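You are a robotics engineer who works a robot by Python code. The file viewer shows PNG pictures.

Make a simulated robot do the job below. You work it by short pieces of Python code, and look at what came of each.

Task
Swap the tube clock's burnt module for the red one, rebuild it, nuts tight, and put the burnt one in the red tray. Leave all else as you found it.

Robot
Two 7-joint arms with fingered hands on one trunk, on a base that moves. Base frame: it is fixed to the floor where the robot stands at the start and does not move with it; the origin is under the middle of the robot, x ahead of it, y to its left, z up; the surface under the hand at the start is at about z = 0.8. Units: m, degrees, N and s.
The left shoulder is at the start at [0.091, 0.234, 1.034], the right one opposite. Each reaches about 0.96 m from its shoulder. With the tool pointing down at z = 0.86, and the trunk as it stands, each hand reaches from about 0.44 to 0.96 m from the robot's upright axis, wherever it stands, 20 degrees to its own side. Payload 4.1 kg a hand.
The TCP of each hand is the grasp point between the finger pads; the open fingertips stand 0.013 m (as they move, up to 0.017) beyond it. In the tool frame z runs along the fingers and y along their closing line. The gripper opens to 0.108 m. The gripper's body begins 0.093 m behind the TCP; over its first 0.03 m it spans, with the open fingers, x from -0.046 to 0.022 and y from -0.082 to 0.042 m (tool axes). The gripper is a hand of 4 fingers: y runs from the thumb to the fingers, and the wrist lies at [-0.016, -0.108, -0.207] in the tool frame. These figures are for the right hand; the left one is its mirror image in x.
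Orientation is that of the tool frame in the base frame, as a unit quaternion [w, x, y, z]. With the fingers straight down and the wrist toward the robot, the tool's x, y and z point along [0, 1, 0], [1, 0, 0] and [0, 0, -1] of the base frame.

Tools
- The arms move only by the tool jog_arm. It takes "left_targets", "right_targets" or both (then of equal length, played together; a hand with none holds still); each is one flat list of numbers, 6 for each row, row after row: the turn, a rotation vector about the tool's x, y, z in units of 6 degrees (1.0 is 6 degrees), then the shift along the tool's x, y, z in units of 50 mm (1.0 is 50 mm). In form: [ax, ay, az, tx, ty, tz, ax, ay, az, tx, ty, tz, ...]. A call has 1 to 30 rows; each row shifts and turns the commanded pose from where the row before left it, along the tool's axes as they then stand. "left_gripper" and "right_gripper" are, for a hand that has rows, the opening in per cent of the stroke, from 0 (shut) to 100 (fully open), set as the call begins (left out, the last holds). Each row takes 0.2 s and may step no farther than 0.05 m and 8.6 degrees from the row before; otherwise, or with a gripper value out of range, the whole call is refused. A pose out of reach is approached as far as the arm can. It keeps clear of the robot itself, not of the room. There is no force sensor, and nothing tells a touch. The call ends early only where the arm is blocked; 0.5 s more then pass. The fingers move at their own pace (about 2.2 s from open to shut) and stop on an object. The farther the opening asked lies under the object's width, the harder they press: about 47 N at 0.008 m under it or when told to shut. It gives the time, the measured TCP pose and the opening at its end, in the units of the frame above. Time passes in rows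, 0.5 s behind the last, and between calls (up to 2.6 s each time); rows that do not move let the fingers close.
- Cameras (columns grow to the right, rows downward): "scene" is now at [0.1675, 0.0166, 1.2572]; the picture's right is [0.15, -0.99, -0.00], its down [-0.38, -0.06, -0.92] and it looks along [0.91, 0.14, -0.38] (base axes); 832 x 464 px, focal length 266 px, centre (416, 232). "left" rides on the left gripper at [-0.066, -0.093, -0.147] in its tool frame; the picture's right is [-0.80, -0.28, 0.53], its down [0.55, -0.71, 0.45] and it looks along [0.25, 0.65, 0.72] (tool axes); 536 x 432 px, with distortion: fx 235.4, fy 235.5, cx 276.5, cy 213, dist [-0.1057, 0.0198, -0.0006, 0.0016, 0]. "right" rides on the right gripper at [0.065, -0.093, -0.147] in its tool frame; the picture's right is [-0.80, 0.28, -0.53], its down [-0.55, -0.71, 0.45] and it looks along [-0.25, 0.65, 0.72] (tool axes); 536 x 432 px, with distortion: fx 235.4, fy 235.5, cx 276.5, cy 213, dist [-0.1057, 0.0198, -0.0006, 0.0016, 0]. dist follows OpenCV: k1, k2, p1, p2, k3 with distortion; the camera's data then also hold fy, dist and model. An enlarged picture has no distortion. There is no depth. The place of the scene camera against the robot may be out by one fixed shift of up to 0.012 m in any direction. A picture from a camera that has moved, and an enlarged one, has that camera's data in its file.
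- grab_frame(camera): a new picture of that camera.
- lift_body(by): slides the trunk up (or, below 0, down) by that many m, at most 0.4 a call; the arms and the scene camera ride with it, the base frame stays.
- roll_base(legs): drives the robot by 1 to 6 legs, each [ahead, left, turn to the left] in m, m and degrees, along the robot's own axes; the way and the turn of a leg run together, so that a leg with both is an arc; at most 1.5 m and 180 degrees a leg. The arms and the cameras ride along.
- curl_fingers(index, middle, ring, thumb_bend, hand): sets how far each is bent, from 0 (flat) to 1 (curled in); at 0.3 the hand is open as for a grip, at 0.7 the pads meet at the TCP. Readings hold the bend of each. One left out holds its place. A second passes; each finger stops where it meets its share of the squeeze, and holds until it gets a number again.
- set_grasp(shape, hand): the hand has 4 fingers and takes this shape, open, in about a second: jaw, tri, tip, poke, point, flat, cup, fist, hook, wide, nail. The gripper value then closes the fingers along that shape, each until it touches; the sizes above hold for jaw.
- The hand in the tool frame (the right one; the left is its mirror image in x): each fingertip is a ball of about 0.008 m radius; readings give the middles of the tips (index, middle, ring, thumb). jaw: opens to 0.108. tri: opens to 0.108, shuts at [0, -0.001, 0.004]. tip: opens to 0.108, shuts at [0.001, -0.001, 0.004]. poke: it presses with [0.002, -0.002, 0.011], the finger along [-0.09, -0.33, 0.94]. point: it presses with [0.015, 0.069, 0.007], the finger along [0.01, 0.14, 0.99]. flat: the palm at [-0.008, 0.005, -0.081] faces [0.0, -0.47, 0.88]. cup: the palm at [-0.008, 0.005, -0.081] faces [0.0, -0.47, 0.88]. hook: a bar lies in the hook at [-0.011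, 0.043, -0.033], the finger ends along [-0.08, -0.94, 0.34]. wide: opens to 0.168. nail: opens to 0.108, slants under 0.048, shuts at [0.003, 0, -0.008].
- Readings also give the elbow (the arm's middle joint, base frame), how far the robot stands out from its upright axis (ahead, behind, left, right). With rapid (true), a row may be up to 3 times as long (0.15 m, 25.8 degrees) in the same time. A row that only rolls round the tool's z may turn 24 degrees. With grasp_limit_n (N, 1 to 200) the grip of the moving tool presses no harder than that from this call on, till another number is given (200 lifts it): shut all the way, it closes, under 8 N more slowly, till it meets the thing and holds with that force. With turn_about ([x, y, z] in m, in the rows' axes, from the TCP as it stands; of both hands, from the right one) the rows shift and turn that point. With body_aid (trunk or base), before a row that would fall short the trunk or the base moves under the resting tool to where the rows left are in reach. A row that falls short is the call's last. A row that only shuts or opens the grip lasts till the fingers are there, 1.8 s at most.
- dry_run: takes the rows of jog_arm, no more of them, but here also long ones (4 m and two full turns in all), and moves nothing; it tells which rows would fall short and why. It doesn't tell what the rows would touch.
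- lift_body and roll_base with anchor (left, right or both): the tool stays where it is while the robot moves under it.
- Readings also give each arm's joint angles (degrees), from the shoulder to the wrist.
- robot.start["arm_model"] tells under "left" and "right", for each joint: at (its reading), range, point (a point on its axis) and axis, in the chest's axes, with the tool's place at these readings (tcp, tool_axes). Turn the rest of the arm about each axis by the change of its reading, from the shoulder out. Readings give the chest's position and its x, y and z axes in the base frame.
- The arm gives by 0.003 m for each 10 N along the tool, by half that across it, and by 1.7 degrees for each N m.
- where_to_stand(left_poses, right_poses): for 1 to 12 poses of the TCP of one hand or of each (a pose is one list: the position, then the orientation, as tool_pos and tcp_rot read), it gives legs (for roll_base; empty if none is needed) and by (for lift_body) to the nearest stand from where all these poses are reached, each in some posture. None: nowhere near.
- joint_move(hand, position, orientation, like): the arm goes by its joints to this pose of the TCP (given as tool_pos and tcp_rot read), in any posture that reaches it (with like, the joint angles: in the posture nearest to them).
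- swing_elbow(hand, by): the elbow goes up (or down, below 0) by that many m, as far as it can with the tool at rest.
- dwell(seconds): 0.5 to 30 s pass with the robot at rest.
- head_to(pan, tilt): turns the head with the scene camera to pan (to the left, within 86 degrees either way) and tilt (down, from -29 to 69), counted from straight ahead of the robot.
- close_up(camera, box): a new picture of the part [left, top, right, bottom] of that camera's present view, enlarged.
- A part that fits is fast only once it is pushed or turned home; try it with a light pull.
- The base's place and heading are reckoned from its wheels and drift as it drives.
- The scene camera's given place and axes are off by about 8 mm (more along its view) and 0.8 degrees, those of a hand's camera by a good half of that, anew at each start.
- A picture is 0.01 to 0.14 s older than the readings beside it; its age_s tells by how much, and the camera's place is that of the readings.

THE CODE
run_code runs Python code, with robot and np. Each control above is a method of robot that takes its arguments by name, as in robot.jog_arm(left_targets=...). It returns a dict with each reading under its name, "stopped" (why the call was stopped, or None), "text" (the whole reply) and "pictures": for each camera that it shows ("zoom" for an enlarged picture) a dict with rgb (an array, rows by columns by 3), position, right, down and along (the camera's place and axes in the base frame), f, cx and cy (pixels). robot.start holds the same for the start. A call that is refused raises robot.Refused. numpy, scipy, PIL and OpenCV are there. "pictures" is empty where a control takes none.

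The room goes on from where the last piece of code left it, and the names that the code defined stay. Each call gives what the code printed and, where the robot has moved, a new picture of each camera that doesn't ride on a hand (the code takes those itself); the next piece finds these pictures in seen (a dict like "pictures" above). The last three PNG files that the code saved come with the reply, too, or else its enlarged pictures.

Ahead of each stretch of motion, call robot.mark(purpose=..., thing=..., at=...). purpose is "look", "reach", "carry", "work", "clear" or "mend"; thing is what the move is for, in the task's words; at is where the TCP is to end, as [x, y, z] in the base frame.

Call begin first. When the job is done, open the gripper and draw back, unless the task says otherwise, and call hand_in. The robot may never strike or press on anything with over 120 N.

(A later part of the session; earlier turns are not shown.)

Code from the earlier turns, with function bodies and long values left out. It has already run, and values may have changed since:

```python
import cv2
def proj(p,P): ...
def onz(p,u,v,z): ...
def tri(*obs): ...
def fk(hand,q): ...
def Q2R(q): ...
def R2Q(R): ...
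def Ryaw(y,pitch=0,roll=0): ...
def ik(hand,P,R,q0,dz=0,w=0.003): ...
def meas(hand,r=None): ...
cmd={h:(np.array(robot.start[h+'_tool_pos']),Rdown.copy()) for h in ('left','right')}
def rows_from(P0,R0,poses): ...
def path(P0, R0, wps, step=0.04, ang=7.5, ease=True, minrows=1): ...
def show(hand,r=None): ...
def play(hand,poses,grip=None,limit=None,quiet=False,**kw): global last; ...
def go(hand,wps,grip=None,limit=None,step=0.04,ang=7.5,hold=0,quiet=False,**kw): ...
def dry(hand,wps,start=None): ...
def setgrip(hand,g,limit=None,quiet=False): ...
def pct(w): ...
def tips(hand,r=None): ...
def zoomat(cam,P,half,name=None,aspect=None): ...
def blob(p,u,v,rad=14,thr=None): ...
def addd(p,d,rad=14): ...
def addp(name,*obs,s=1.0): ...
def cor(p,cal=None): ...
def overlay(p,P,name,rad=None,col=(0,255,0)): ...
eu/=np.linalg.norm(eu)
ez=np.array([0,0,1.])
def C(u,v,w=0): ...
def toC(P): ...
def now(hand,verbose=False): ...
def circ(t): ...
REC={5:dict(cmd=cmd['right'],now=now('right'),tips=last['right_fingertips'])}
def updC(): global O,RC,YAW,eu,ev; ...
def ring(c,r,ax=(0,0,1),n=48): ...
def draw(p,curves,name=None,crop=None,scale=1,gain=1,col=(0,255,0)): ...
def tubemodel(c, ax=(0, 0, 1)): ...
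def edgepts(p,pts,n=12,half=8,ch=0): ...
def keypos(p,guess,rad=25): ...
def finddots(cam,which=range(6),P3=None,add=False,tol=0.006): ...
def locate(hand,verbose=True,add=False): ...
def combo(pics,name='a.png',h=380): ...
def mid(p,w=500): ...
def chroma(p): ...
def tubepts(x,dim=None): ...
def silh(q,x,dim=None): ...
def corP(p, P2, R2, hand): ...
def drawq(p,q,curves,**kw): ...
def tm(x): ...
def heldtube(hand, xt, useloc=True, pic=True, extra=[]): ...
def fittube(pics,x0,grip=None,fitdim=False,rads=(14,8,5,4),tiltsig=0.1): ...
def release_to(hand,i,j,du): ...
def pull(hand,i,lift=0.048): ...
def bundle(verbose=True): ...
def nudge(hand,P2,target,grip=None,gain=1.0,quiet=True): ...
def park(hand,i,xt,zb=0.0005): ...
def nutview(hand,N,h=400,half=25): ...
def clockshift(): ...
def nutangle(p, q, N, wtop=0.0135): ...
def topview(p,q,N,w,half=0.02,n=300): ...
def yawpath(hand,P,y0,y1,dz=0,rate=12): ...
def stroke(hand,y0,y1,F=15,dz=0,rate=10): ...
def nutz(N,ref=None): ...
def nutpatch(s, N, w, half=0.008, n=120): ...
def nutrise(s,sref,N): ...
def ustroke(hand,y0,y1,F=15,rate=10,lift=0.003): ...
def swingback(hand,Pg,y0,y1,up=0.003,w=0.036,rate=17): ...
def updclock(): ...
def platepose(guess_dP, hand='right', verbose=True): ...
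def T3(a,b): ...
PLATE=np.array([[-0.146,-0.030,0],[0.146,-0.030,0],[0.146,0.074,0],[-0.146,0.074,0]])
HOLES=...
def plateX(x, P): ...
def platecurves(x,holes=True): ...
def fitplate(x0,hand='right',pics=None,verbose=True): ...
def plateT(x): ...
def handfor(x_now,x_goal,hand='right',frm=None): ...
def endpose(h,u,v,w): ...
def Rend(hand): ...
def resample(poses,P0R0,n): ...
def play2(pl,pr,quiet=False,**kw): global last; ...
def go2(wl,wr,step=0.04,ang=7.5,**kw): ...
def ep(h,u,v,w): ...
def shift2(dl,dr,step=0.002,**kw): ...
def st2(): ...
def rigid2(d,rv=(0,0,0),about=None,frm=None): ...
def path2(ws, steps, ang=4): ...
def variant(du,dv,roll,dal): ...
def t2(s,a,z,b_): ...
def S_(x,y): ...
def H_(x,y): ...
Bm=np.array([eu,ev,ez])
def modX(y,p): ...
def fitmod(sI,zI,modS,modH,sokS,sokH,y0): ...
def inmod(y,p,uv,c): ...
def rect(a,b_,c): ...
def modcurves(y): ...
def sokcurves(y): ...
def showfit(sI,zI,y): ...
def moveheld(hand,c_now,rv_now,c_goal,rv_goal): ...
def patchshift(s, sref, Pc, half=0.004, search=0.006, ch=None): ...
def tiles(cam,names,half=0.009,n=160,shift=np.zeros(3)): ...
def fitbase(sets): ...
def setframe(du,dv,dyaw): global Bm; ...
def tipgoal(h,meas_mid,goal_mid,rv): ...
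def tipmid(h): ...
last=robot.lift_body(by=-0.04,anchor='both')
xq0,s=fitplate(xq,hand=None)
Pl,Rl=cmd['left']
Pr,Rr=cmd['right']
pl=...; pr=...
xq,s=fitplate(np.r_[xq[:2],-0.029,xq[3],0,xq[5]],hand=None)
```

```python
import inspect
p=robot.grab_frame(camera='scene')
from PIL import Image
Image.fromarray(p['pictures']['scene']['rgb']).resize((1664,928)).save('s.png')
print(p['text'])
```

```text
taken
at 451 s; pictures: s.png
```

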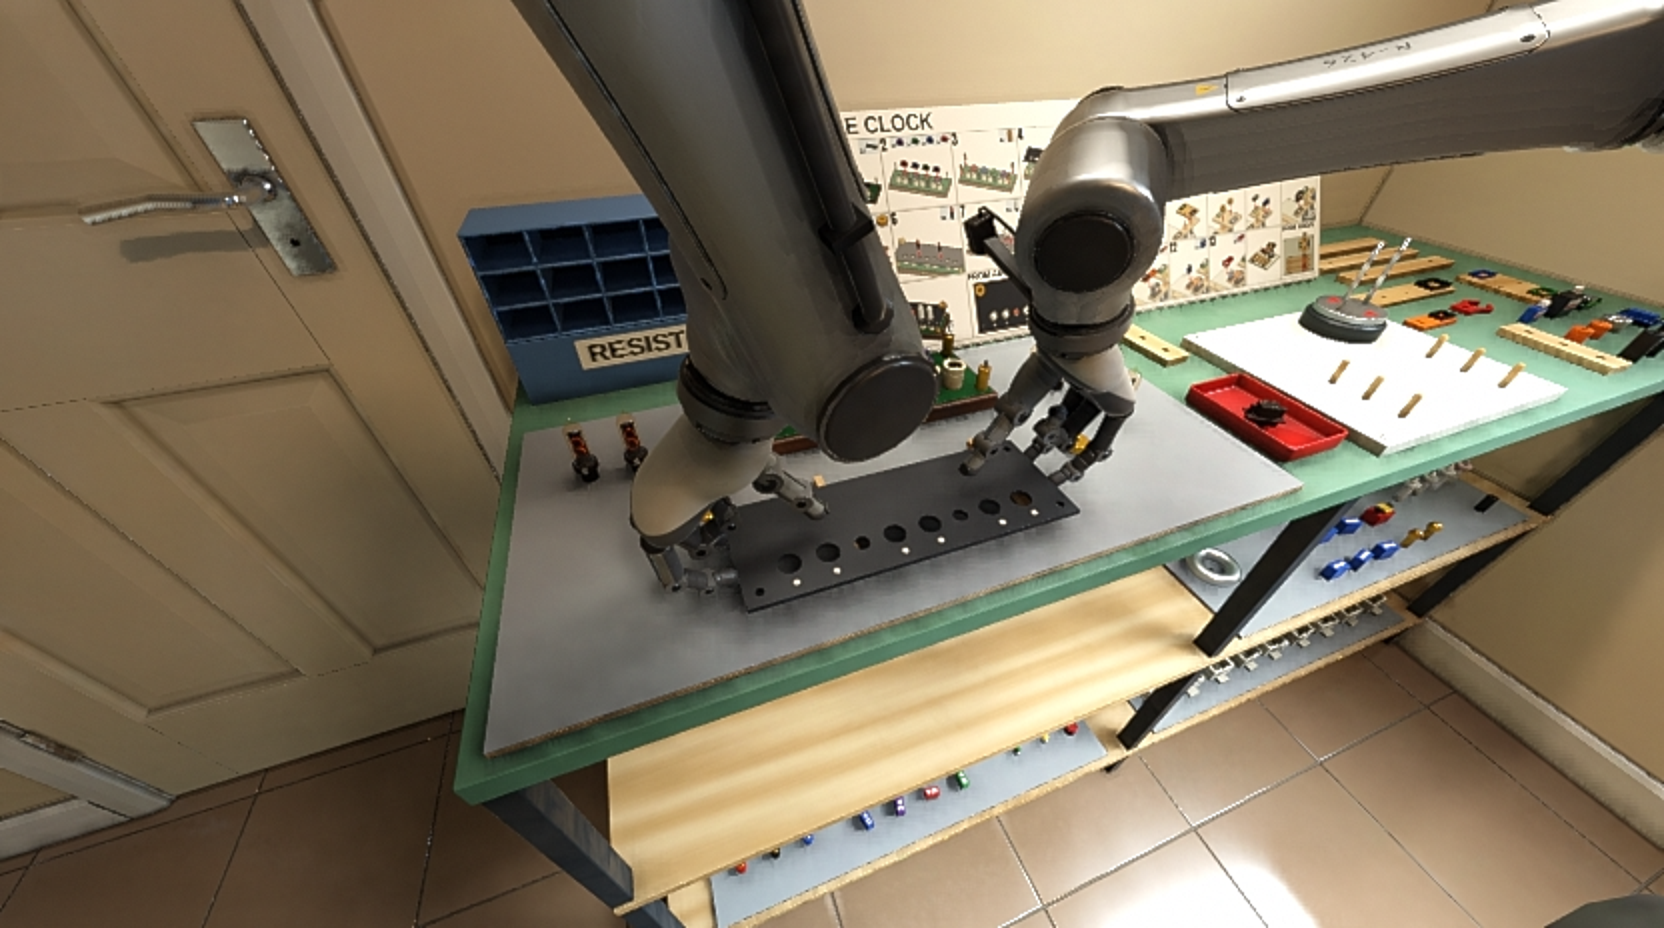

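```python
xq,s=fitplate(xq,None)
st2()
for h in ('left','right'): print(h,np.round(tipmid(h),1).tolist(), last[h+'_joints'] if h+'_joints' in last else '')
print([k for k in last.keys()])
print(last['text'])
print(HOLES,PLATE)
```

```text
plate shift [ -35.9 -187.7  -29.9] rot uvw [0.14 0.66 0.85] dots 6 0 edges 52 med res 0.1 hand corr [0. 0. 0.]
now left [0.442  0.0126 0.8433] err [-2.4  5.5  5. ] rot [0.56 0.19 0.56] C [-169.3 -155.9  -30.3]
    [0.6, 1.0, 0.63, 0.33] [[-186.0, -142.4, -41.5], [-183.0, -175.5, 24.7], [-185.2, -185.1, -43.2]]
now right [ 0.5054 -0.2398  0.8422] err [-1.7 -6.7  0.6] rot [-0.26  0.    0.24] C [  90.9 -147.5  -31.5]
    [0.55, 1.0, 0.57, 0.32] [[115.0, -138.0, -44.7], [102.7, -165.4, 26.9], [114.9, -176.2, -43.9]]
left [[-186.8, -142.8, -39.2], [-186.0, -185.5, -40.9]] 
right [[114.8, -136.5, -43.2], [114.7, -174.7, -42.5]] 
['stopped', 'text', 'clock', 'left_tool_pos', 'left_tcp_rot', 'left_opening', 'left_shape', 'left_bend', 'left_fingertips', 'left_joint angles', 'left_elbow', 'right_tool_pos', 'right_tcp_rot', 'right_opening', 'right_shape', 'right_bend', 'right_fingertips', 'right_joint angles', 'right_elbow', "left joints allow a turn about the tool's z of", "right joints allow a turn about the tool's z of", 'trunk travel left (down, up)', 'robot x, y, heading', 'stands out', 'chest position', 'chest axes', 'head pan, tilt', 'pictures']
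clock: 450.8
left_tool_pos: [0.4425, 0.0119, 0.8411]
left_tcp_rot: [0.093, -0.098, 0.975, -0.175]
left_opening: 0.0691
left_shape: fingers
left_bend: [0.6, 1.0, 0.63, 0.33]
left_fingertips: [[-0.0119, 0.0201, 0.0037], [0.0111, -0.0078, -0.0609], [0.0306, 0.0182, -0.0005], [0.0074, -0.0605, 0.0026]]
left_joint angles: [162.1, 16.3, -130.6, 126.9, 154.4, -40.2, 172.3]
left_elbow: [0.213, 0.0937, 1.3371]
right_tool_pos: [0.504, -0.2403, 0.8407]
right_tcp_rot: [-0.159, 0.979, 0.124, 0.032]
right_opening: 0.0748
right_shape: fingers
right_bend: [0.55, 1.0, 0.57, 0.32]
right_fingertips: [[0.0092, 0.0269, 0.0048], [-0.0105, -0.008, -0.0618], [-0.0287, 0.0246, 0.0006], [-0.0067, -0.061, 0.0019]]
right_joint angles: [113.6, 73.7, -104.1, 116.7, -84.8, 84.7, -42.0]
right_elbow: [0.31, -0.4919, 1.1618]
left joints allow a turn about the tool's z of: [0.0, -10.0]
right joints allow a turn about the tool's z of: [240.0, -90.0]
trunk travel left (down, up): [-0.469, 0.471]
robot x, y, heading: [0.0003, -0.0036, 0.2]
stands out: [0.563, 0.289, 0.302, 0.577]
chest position: [0.0029, -0.0015, 0.9622]
chest axes: [[1.0, 0.0, -0.0033], [0.0, 1.0, 0.0017], [0.0033, -0.0017, 1.0]]
head pan, tilt: [-7.9, 40.0]
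[(-0.106, 0, 0.0095), (-0.074, 0, 0.0095), (-0.016, 0, 0.0095), (0.016, 0, 0.0095), (0.074, 0, 0.0095), (0.106, 0, 0.0095), (-0.045, 0, 0.007), (0.045, 0, 0.007), (-0.134, -0.018, 0.0035), (0.134, -0.018, 0.0035), (-0.134, 0.062, 0.0035), (0.134, 0.062, 0.0035)] [[-0.146 -0.03   0.   ]
 [ 0.146 -0.03   0.   ]
 [ 0.146  0.074  0.   ]
 [-0.146  0.074  0.   ]]
at 451 s; pictures: 1494_zoom.png, 1495_zoom.png, 1497_zoom.png
```

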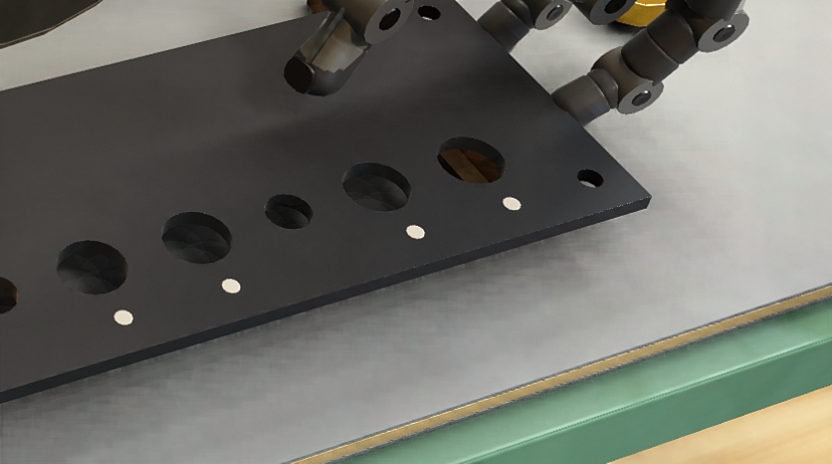

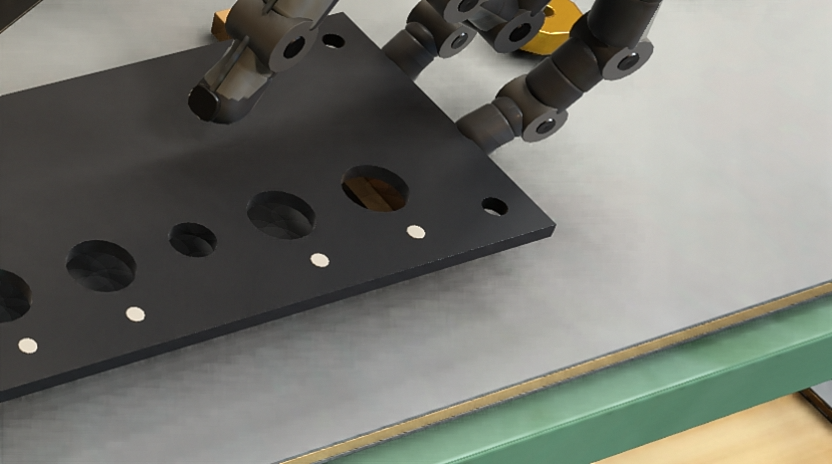

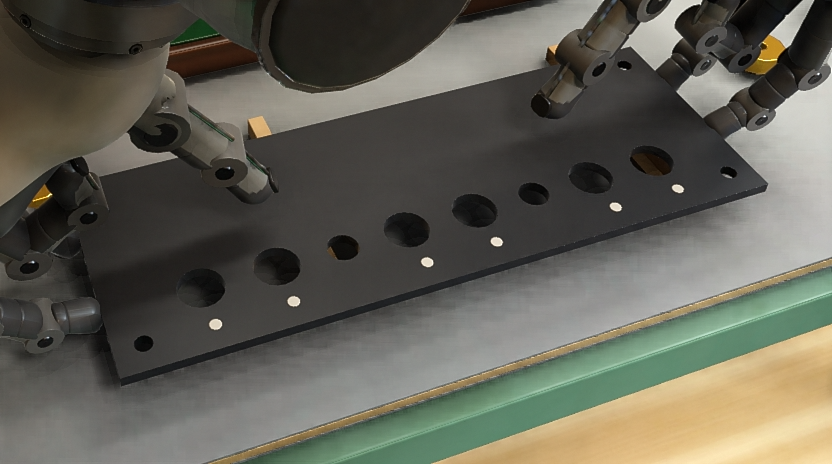

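```python
def platecen(x): return C(*(np.array([0,0.022,0])+x[:3]))
def plan_to(x_now,goal_shift,frm=None):
    # rigid motion of both hands so that the plate gets shift goal_shift and zero rotation
    rv=-np.degrees(x_now[3:]); return rigid2(np.array(goal_shift)-x_now[:3],rv,about=platecen(x_now),frm=frm)
G0=plan_to(xq,[0,0,0])
for h in ('left','right'):
    P,R=G0[h]; Pm,Rm=now(h); e=Pm-cmd[h][0]
    t=np.array(last[h+'_fingertips'])@R.T+P+e
    print(h,'TCP',np.round(toC(P+e)*1000,1),'tips',np.round(toC(t)*1000,1).tolist())
    print('  axes in C',np.round(Bm@R,2).tolist())
W1=rigid2([0,0.004,0.035]); 
W2=plan_to(xq,[-0.02,-0.11,0.046]); W3=plan_to(xq,[0,0,0.046])
pl,pr=path2([W1,W2,W3,G0],[0.012,0.025,0.025,0.025])
print(len(pl))
print(robot.dry_run(left_targets=rows_from(*cmd['left'],pl),right_targets=rows_from(*cmd['right'],pr))['text'])
for i in range(6): print(i,REC[i].keys(), np.round(toC(REC[i]['park'][0])*1000,1) if isinstance(REC[i]['park'],tuple) else np.round(toC(REC[i]['park'])*1000,1))
```

```text
left TCP [-133.2   33.7   -1.9] tips [[-150.2, 47.2, -11.3], [-149.6, 14.3, 55.0], [-150.4, 4.5, -12.9], [-76.4, 22.9, 17.7]]
  axes in C [[-0.01, -0.92, 0.39], [-0.99, 0.06, 0.13], [-0.15, -0.38, -0.91]]
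right TCP [127.1  38.5  -0.3] tips [[151.3, 48.9, -11.9], [137.9, 21.8, 59.7], [150.4, 10.8, -11.1], [68.3, 30.0, 15.3]]
  axes in C [[-0.0, 0.95, -0.3], [0.99, 0.03, 0.1], [0.1, -0.3, -0.95]]
18
every row is in reach
left fingertips at the last pose, as now bent (base frame): [[0.644, 0.033, 0.86], [0.613, 0.025, 0.928], [0.603, 0.025, 0.859], [0.637, -0.045, 0.891]]
right fingertips at the last pose, as now bent (base frame): [[0.711, -0.252, 0.862], [0.681, -0.245, 0.934], [0.673, -0.26, 0.863], [0.674, -0.176, 0.89]]
0 dict_keys(['cmd', 'now', 'tips', 'hand', 'xt', 'park']) [-289.1    0.5  -17.9]
1 dict_keys(['cmd', 'now', 'tips', 'hand', 'xt', 'park']) [-244.1    0.8  -17.6]
2 dict_keys(['cmd', 'now', 'tips', 'hand', 'xt', 'park']) [261.5 -96.  -14.7]
3 dict_keys(['cmd', 'now', 'tips', 'hand', 'xt', 'park']) [199.2 -15.  -14.4]
4 dict_keys(['cmd', 'now', 'tips', 'hand', 'held', 'xt', 'park']) [244.2 -14.6 -12.6]
5 dict_keys(['cmd', 'now', 'tips', 'park', 'parknow']) [290.1 -13.5 -14.5]
at 451 s; pictures: scene
```

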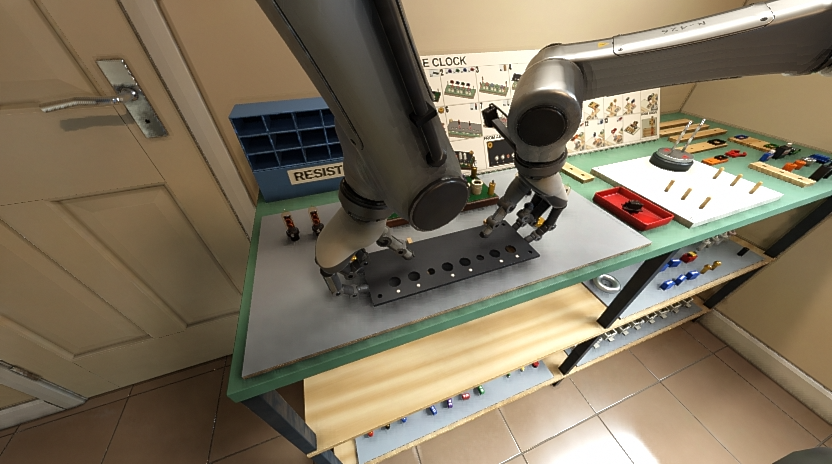

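```python
def smooth2(x_now,pts,n):
    # Bezier through control shifts pts (plate shift), rotation blended to zero
    pts=np.array(pts,float); ts=np.linspace(0,1,400)
    from math import comb
    N=len(pts)-1; B=sum(comb(N,k)*(ts**k*(1-ts)**(N-k))[:,None]*pts[k] for k in range(N+1))
    L=np.r_[0,np.cumsum(np.linalg.norm(np.diff(B,axis=0),axis=1))]; L/=L[-1]
    w=np.ones(n); w[:3]=[0.25,0.55,0.85]; w[-3:]=[0.85,0.55,0.25]; s=np.cumsum(w)/w.sum()
    pl,pr=[],[]
    for k in s:
        p=np.array([np.interp(k,L,B[:,j]) for j in range(3)])
        g=rigid2(p-x_now[:3],-k*np.degrees(x_now[3:]),about=platecen(x_now)); pl.append(g['left']); pr.append(g['right'])
    return pl,pr
x0=xq[:3]
pl,pr=smooth2(xq,[x0,x0+[0,0,0.085],[-0.02,-0.15,0.052],[0,-0.06,0.05],[0,0,0.046]],19)
for a in pl: print(np.round(toC(a[0])*1000-toC(cmd['left'][0])*1000+x0*1000,0),end=' ')
print(robot.dry_run(left_targets=rows_from(*cmd['left'],pl),right_targets=rows_from(*cmd['right'],pr))['text'][:200])
robot.mark(purpose='carry',thing='cover plate',at=[float(a) for a in pr[-1][0]])
play2(pl,pr)
xq,s=fitplate(np.array([0,0,0.046,0,0,0]),None)
st2()
draw(s,platecurves(xq),'a.png',gain=1.4)
```

```text
[ -36. -188.  -26.] [ -36. -187.  -18.] [ -35. -186.   -6.] [ -34. -183.    9.] [ -32. -176.   22.] [ -29. -167.   33.] [ -25. -154.   40.] [ -21. -140.   44.] [ -18. -126.   47.] [ -15. -111.   48.] [-11. -97.  48.] [ -9. -82.  48.] [ -6. -67.  48.] [ -4. -52.  48.] [ -2. -38.  47.] [ -1. -23.  46.] [ -0. -10.  45.] [ 0. -2. 45.] [ 0.  2. 45.] every row is in reach
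left fingertips at the last pose, as now bent (base frame): [[0.644, 0.033, 0.906], [0.613, 0.026, 0.974], [0.603, 0.025, 0.905], [0.637, -0.044, 0.936]]
right fingertips at the 
left t 455.1 P [0.6353 0.0179 0.9155] err mm [-2.   5.9  2.8] rot err [0.29 0.34 0.26] open 0.0696 stop None
   tips [[-0.0108, 0.021, 0.0038], [0.0111, -0.0078, -0.0609], [0.0306, 0.0182, -0.0005], [0.0074, -0.0605, 0.0026]] q [142.0, 25.5, -128.6, 91.7, 140.8, -67.7, 160.1] chest [0.0047, -0.0016, 0.9622]
right t 455.1 P [ 0.697  -0.2355  0.92  ] err mm [ 0.5 -6.5  1.2] rot err [-0.17  0.15  0.39] open 0.0747 stop None
   tips [[0.0092, 0.0269, 0.0048], [-0.0105, -0.008, -0.0618], [-0.028, 0.0252, 0.0008], [-0.0067, -0.061, 0.0019]] q [112.9, 56.8, -102.7, 72.1, -80.2, 89.7, -69.1] chest [0.0047, -0.0016, 0.9622]
plate shift [ 0.1  0.8 46.1] rot uvw [-0.77 -0.59  0.36] dots 6 0 edges 44 med res 0.22 hand corr [0. 0. 0.]
now left [0.6357 0.0189 0.9155] err [-1.6  6.8  2.8] rot [0.39 0.32 0.27] C [-134.2   34.8   41.9]
    [0.6, 1.0, 0.63, 0.33] [[-151.3, 46.5, 32.0], [-149.4, 14.9, 99.0], [-150.5, 4.8, 31.1]]
now right [ 0.6981 -0.2382  0.9207] err [ 1.6 -9.2  1.9] rot [-0.18 -0.06  0.34] C [130.2  41.2  47. ]
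    [0.55, 1.0, 0.57, 0.32] [[151.5, 51.2, 34.8], [138.1, 24.2, 106.4], [151.4, 13.8, 35.4]]
at 455 s; pictures: scene, a.png
```

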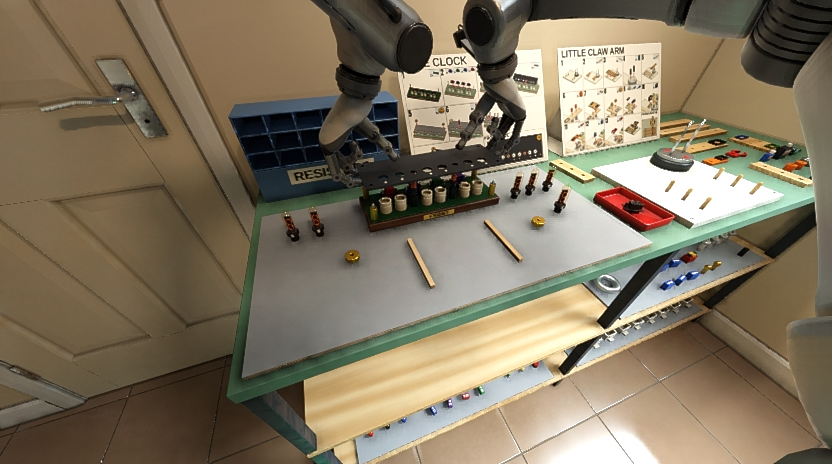

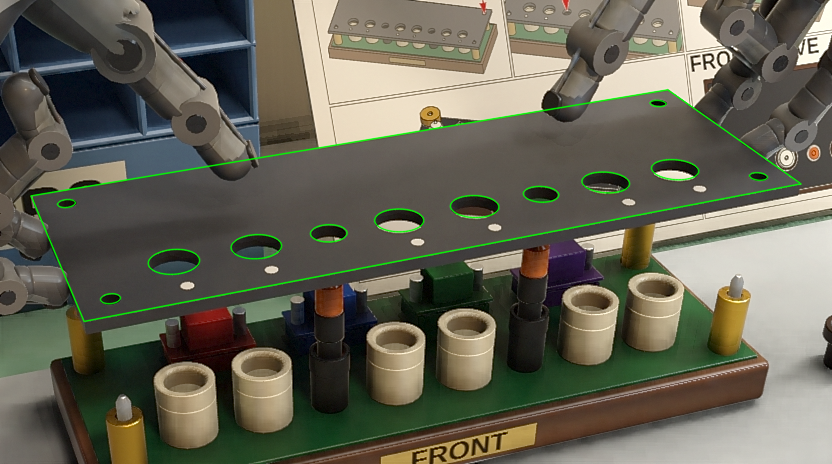

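```python
names=['pinFL','pinFR','nutL','nutR','lamp1','lamp2']
a,zs=tiles('scene',names); b,zl=tiles('left',names); c,zr=tiles('right',names)
Image.fromarray(np.vstack([a,b,c])).resize((1440,720)).save('a.png')
L=robot.grab_frame(camera='left')['pictures']['left']; L['cam']='left'; Rr=robot.grab_frame(camera='right')['pictures']['right']; Rr['cam']='right'
combo([draw(L,platecurves(xq),gain=1.4,scale=2),draw(Rr,platecurves(xq),gain=1.4,scale=2)],'b.png',h=700)
```

```text
at 455 s; pictures: a.png, b.png
```

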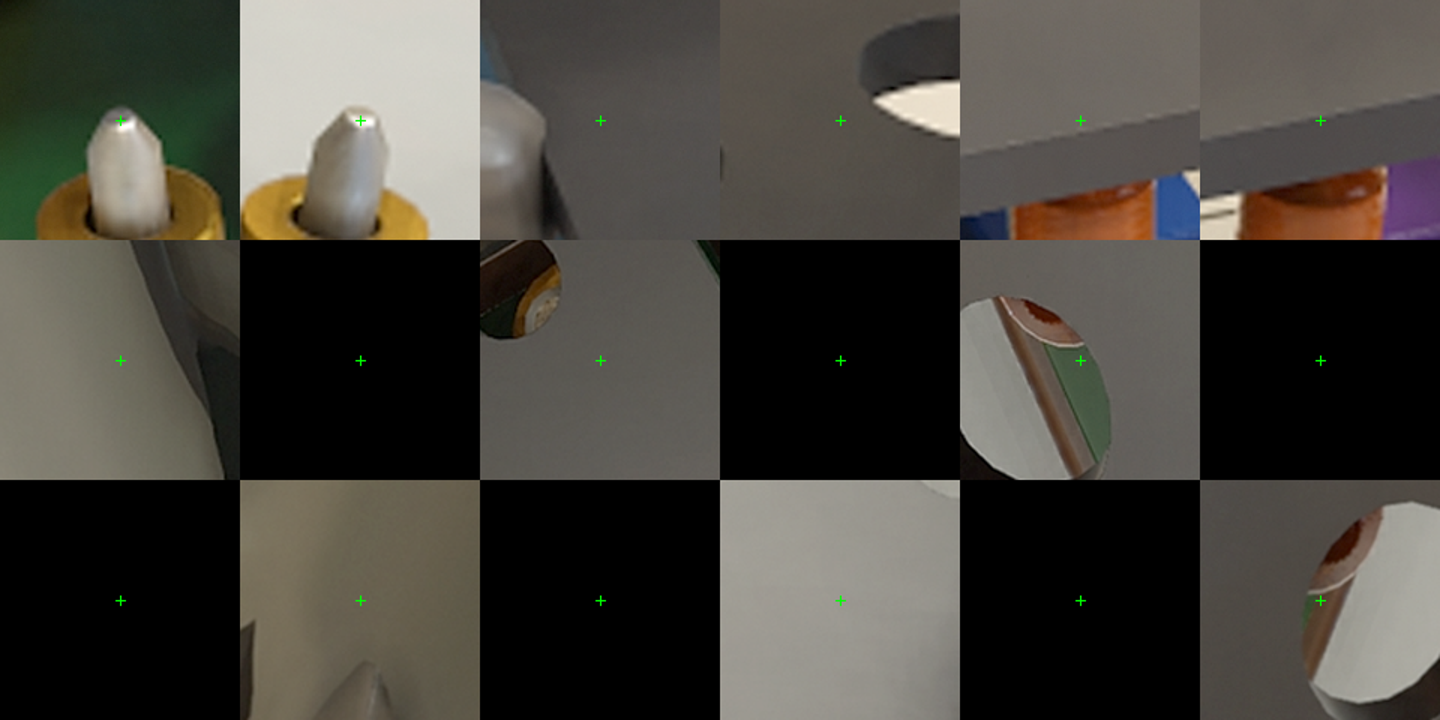

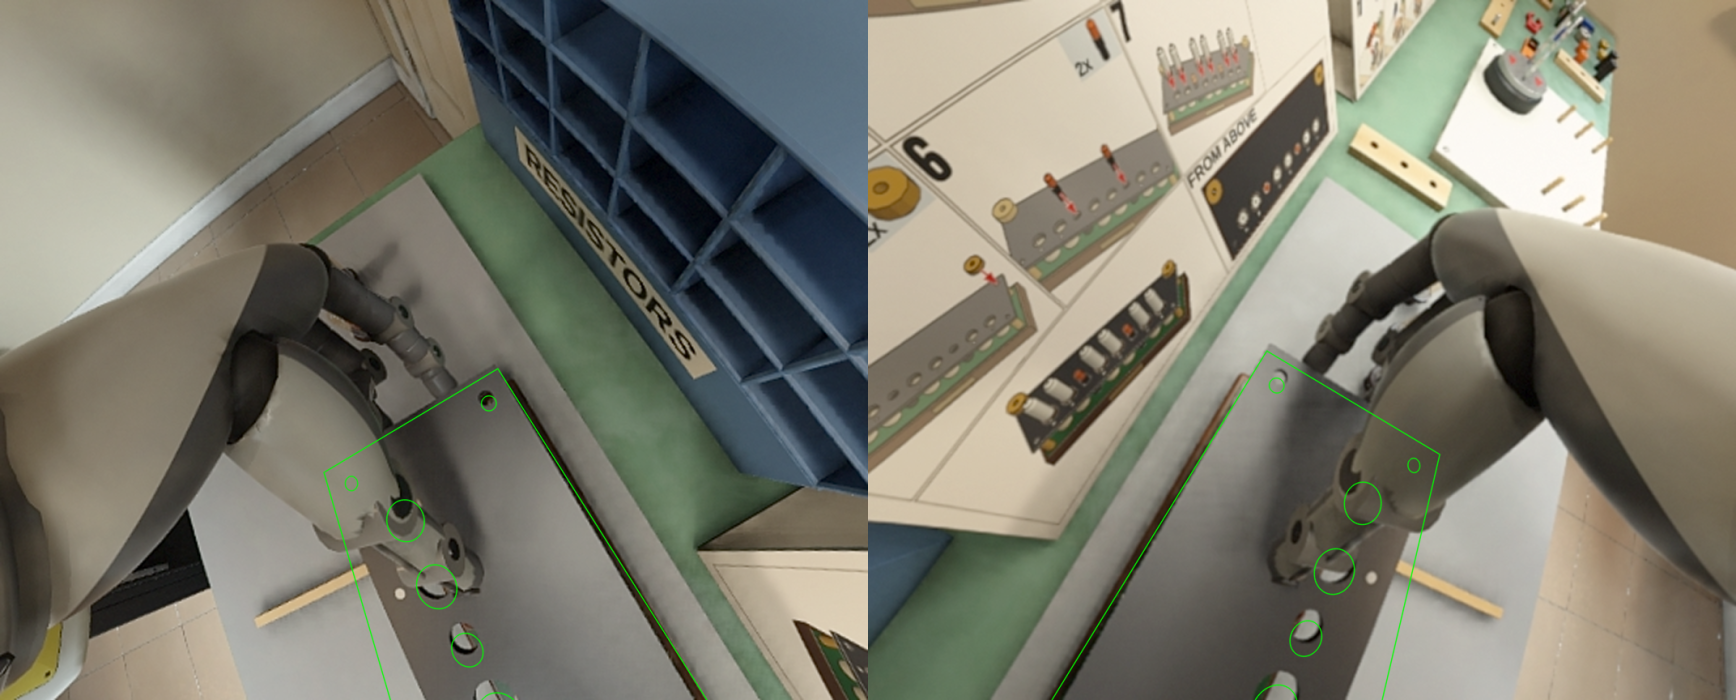

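```python
ims=[]
for h,sg in (('left',-1),('right',1)):
    row=[]
    for P in ([sg*0.134,0.062,0],[sg*0.045,0,0]):
        z=zoomat(h,plateX(xq,P)[0],45)
        row.append(draw(z,platecurves(xq)+[C(sg*0.045,0,0.0291),C(sg*0.1338,0.0618,0.0125)],gain=1.6))
    ims.append(np.hstack(row))
Image.fromarray(np.vstack(ims)).save('a.png')
fitplate(xq,'right'); fitplate(xq,'left');
```

```text
plate shift [ 0.2  1.  46.1] rot uvw [-0.76 -0.6   0.32] dots 6 1 edges 41 med res 0.26 hand corr [-1.6  3.9  0.5]
plate shift [ 0.1  0.7 46.2] rot uvw [-0.79 -0.57  0.36] dots 6 1 edges 41 med res 0.32 hand corr [-0.3 -4.3  0.3]
at 455 s; pictures: a.png
```

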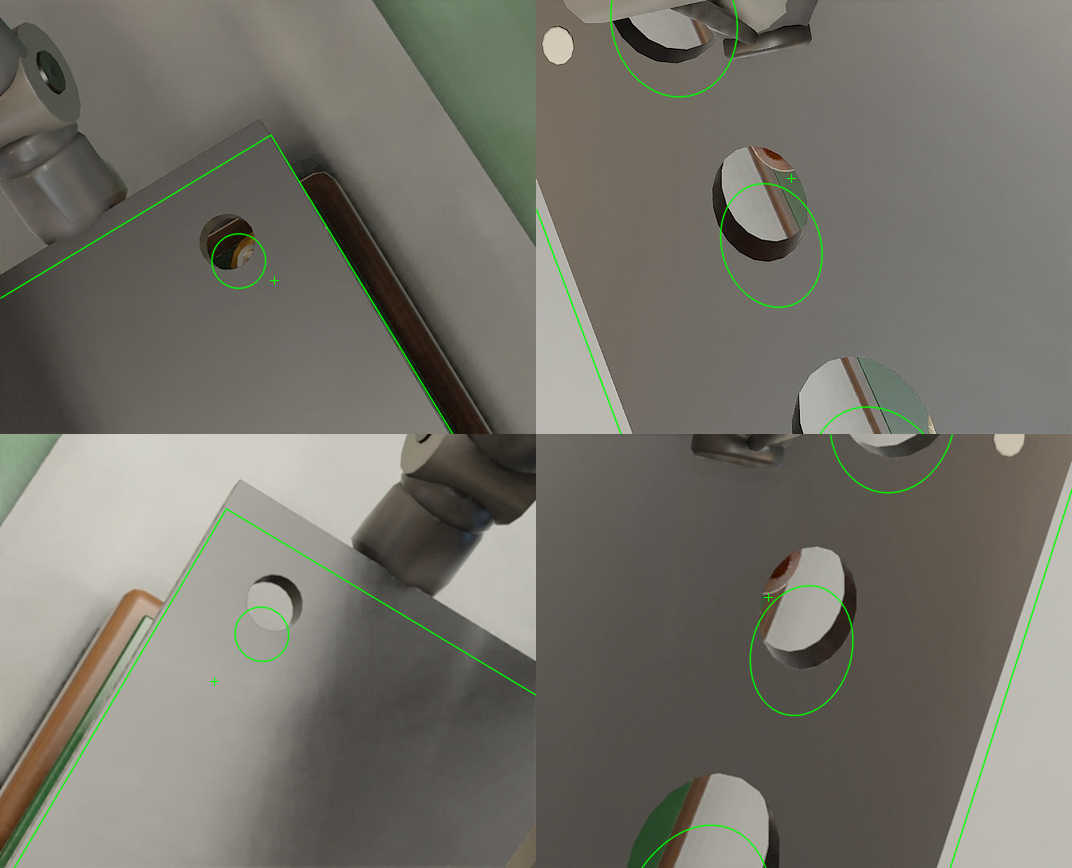

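```python
xq,s=fitplate(xq,None)
g=plan_to(xq,[0,0,0.033])
pl,pr=path2([g],[0.005])
robot.mark(purpose='carry',thing='cover plate',at=[float(a) for a in G0['right'][0]])
play2(pl,pr,quiet=True)
xq,s=fitplate(np.array([0,0,0.033,0,0,0]),None)
st2()
z=zoomat('scene',C(0.175,0.0,0.02),50)
combo([draw(s,platecurves(xq),gain=1.4),draw(z,[],gain=1.4)],'a.png',h=460)
```

```text
plate shift [ 0.   0.6 46.2] rot uvw [-0.78 -0.55  0.4 ] dots 6 0 edges 42 med res 0.24 hand corr [0. 0. 0.]
plate shift [-0.  -0.3 32.8] rot uvw [ 0.41 -0.01  0.02] dots 6 0 edges 55 med res 0.31 hand corr [0. 0. 0.]
now left [0.6355 0.0197 0.9038] err [-2.2  7.6  2.9] rot [0.28 0.38 0.53] C [-135.1   34.7   30.1]
    [0.6, 1.0, 0.63, 0.33] [[-151.0, 47.0, 21.1], [-148.6, 14.6, 87.7], [-150.4, 5.3, 19.8]]
now right [ 0.6942 -0.2376  0.9061] err [-0.9 -8.3  1.4] rot [-0.2  -0.16  0.25] C [128.8  37.5  32.4]
    [0.55, 1.0, 0.57, 0.32] [[152.0, 49.4, 21.1], [139.1, 21.3, 92.4], [151.6, 11.9, 21.1]]
at 456 s; pictures: scene, a.png
```

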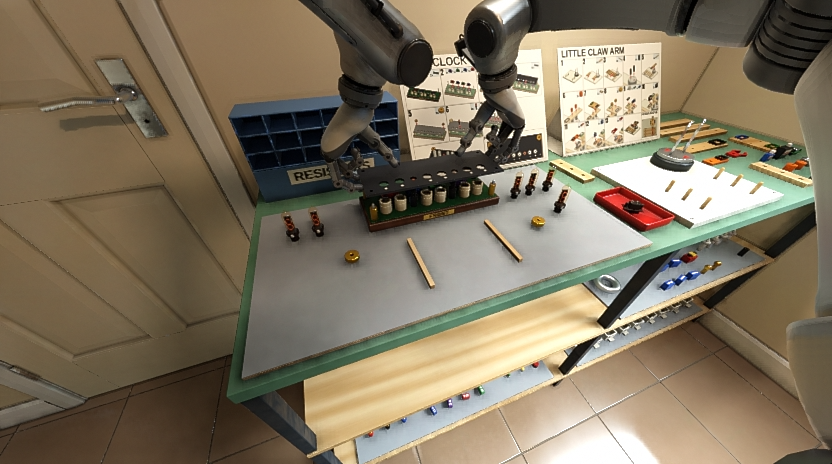

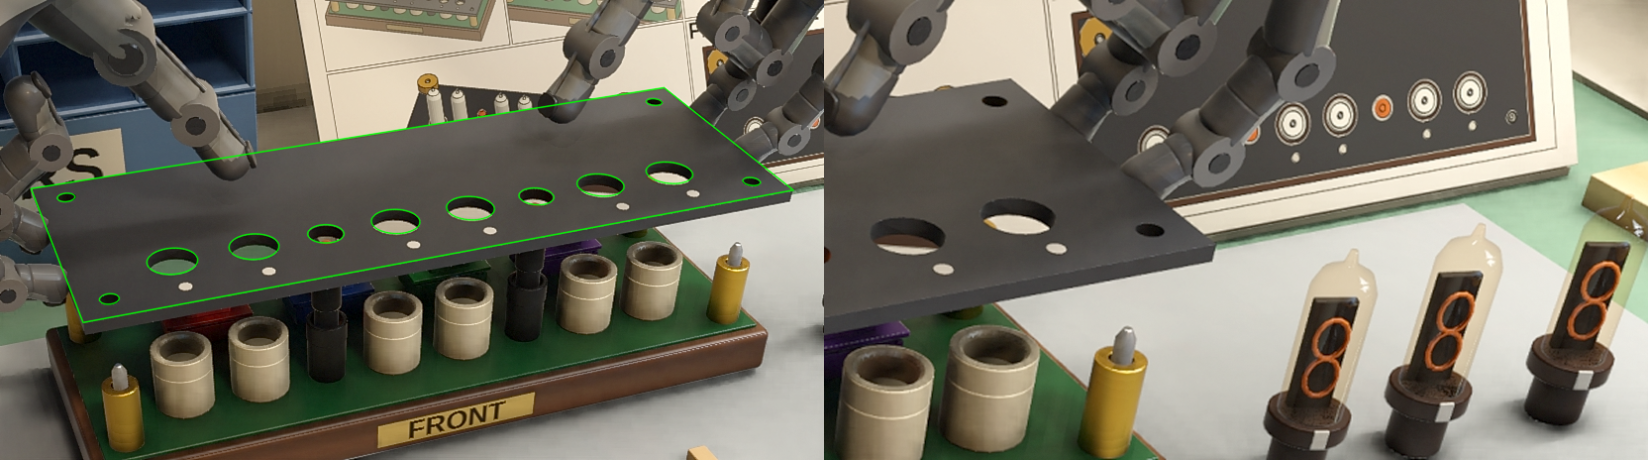

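```python
xa=xq.copy(); xa[3]*=0.5
g=plan_to(xa,[0,0,0.0185])
pl,pr=path2([g],[0.004])
play2(pl,pr,quiet=True)
xq,s=fitplate(np.array([0,0,0.0185,0,0,0]),None)
st2()
a,zs=tiles('scene',names)
Image.fromarray(np.vstack([draw(s,platecurves(xq),gain=1.4),cv2.resize(a,(832,139))])).resize((1248,904)).save('a.png')
ims=[]
for h,sg in (('left',-1),('right',1)):
    row=[]
    for P in ([sg*0.134,0.062,0],[sg*0.045,0,0]):
        z=zoomat(h,plateX(xq,P)[0]+sg*0.003*eu,45)
        row.append(draw(z,[],gain=1.6))
    ims.append(np.hstack(row))
Image.fromarray(np.vstack(ims)).save('b.png')
```

```text
plate shift [-0.1 -0.6 18.8] rot uvw [0.51 0.25 0.15] dots 6 0 edges 54 med res 0.31 hand corr [0. 0. 0.]
now left [0.6344 0.0199 0.891 ] err [-3.6  7.8  4.4] rot [0.31 0.18 0.56] C [-135.6   33.7   17.3]
    [0.6, 1.0, 0.63, 0.33] [[-150.5, 47.0, 6.1], [-147.9, 14.6, 72.7], [-149.8, 5.3, 4.8]]
now right [ 0.6956 -0.2375  0.8927] err [ 0.3 -8.2  2.4] rot [-0.19 -0.32  0.31] C [129.   38.9  19.1]
    [0.55, 1.0, 0.57, 0.32] [[151.6, 48.7, 6.3], [138.6, 20.6, 77.6], [151.2, 11.2, 6.3]]
at 458 s; pictures: scene, a.png, b.png
```

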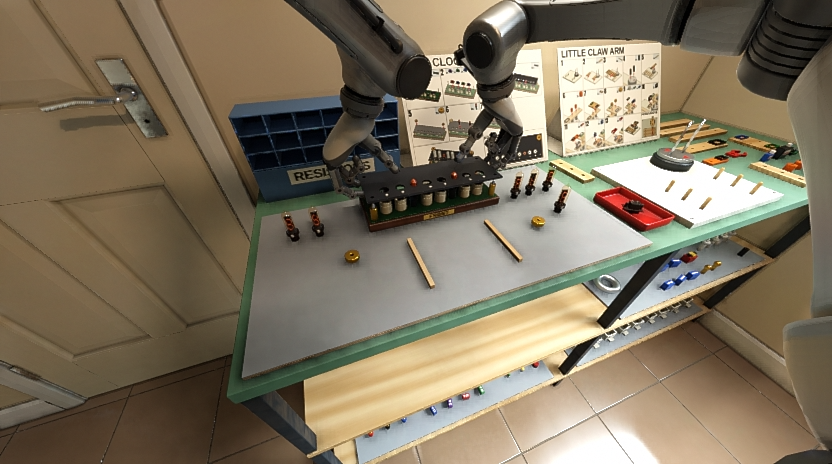

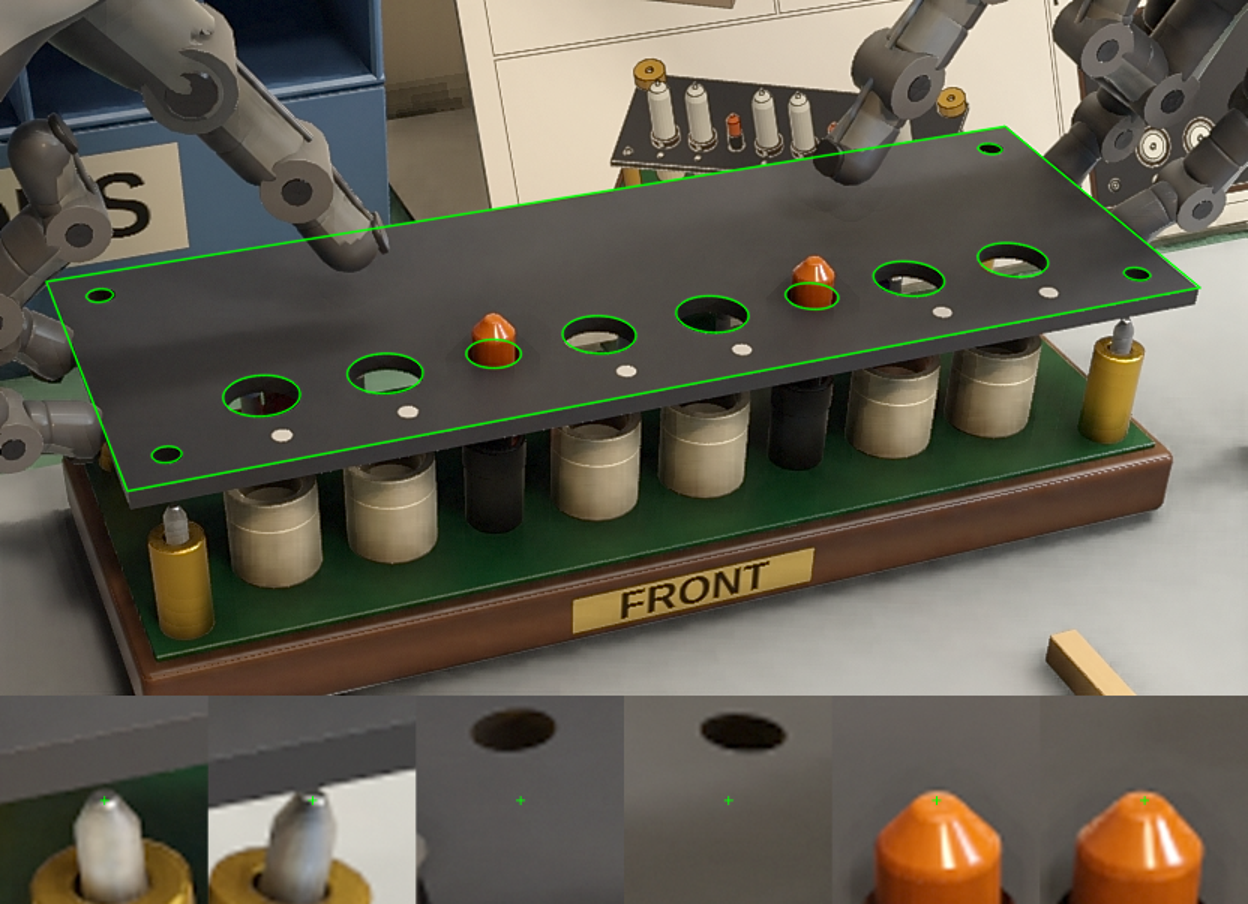

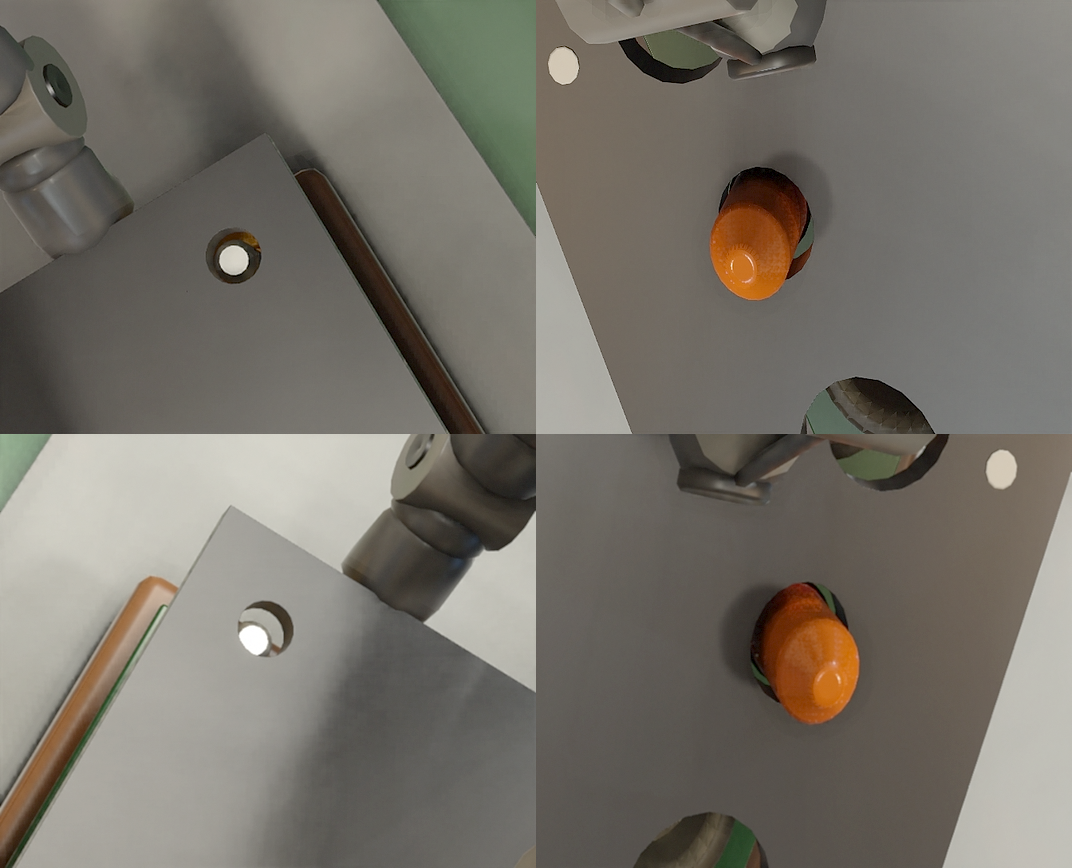

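```python
xa=xq.copy(); xa[3]*=0.6
g1=plan_to(xa,[0,0,0.014]); g=plan_to(xa,[0,0,-0.0005])
pl,pr=path2([g1,g],[0.003,0.004])
play2(pl,pr,quiet=True)
xq,s=fitplate(np.array([0,0,0.0,0,0,0]),None)
st2()
a,zs=tiles('scene',names)
Image.fromarray(np.vstack([draw(s,platecurves(xq),gain=1.4),cv2.resize(a,(832,139))])).resize((1248,904)).save('a.png')
z=zoomat('scene',C(0.175,0.0,0.0),40); z2=zoomat('scene',C(-0.175,0.0,0.0),45)
combo([draw(z2,[],gain=1.4),draw(z,[],gain=1.4)],'b.png',h=460)
```

```text
plate shift [-0.5 -0.3  0.1] rot uvw [-0.28  0.15  0.08] dots 6 0 edges 45 med res 0.33 hand corr [0. 0. 0.]
now left [0.6367 0.0192 0.8708] err [-2.2  6.9  4.1] rot [0.57 0.2  0.23] C [-134.3   35.8   -2.9]
    [0.6, 1.0, 0.63, 0.33] [[-150.6, 45.9, -11.6], [-148.4, 15.7, 54.9], [-151.0, 7.9, -12.2]]
now right [ 0.6971 -0.236   0.8726] err [ 1.5 -6.5  1.1] rot [-0.41 -0.31  0.04] C [127.8  40.6  -1.1]
    [0.55, 1.0, 0.57, 0.32] [[150.8, 48.4, -12.2], [137.1, 21.0, 59.2], [150.1, 11.0, -11.9]]
at 460 s; pictures: scene, a.png, b.png
```

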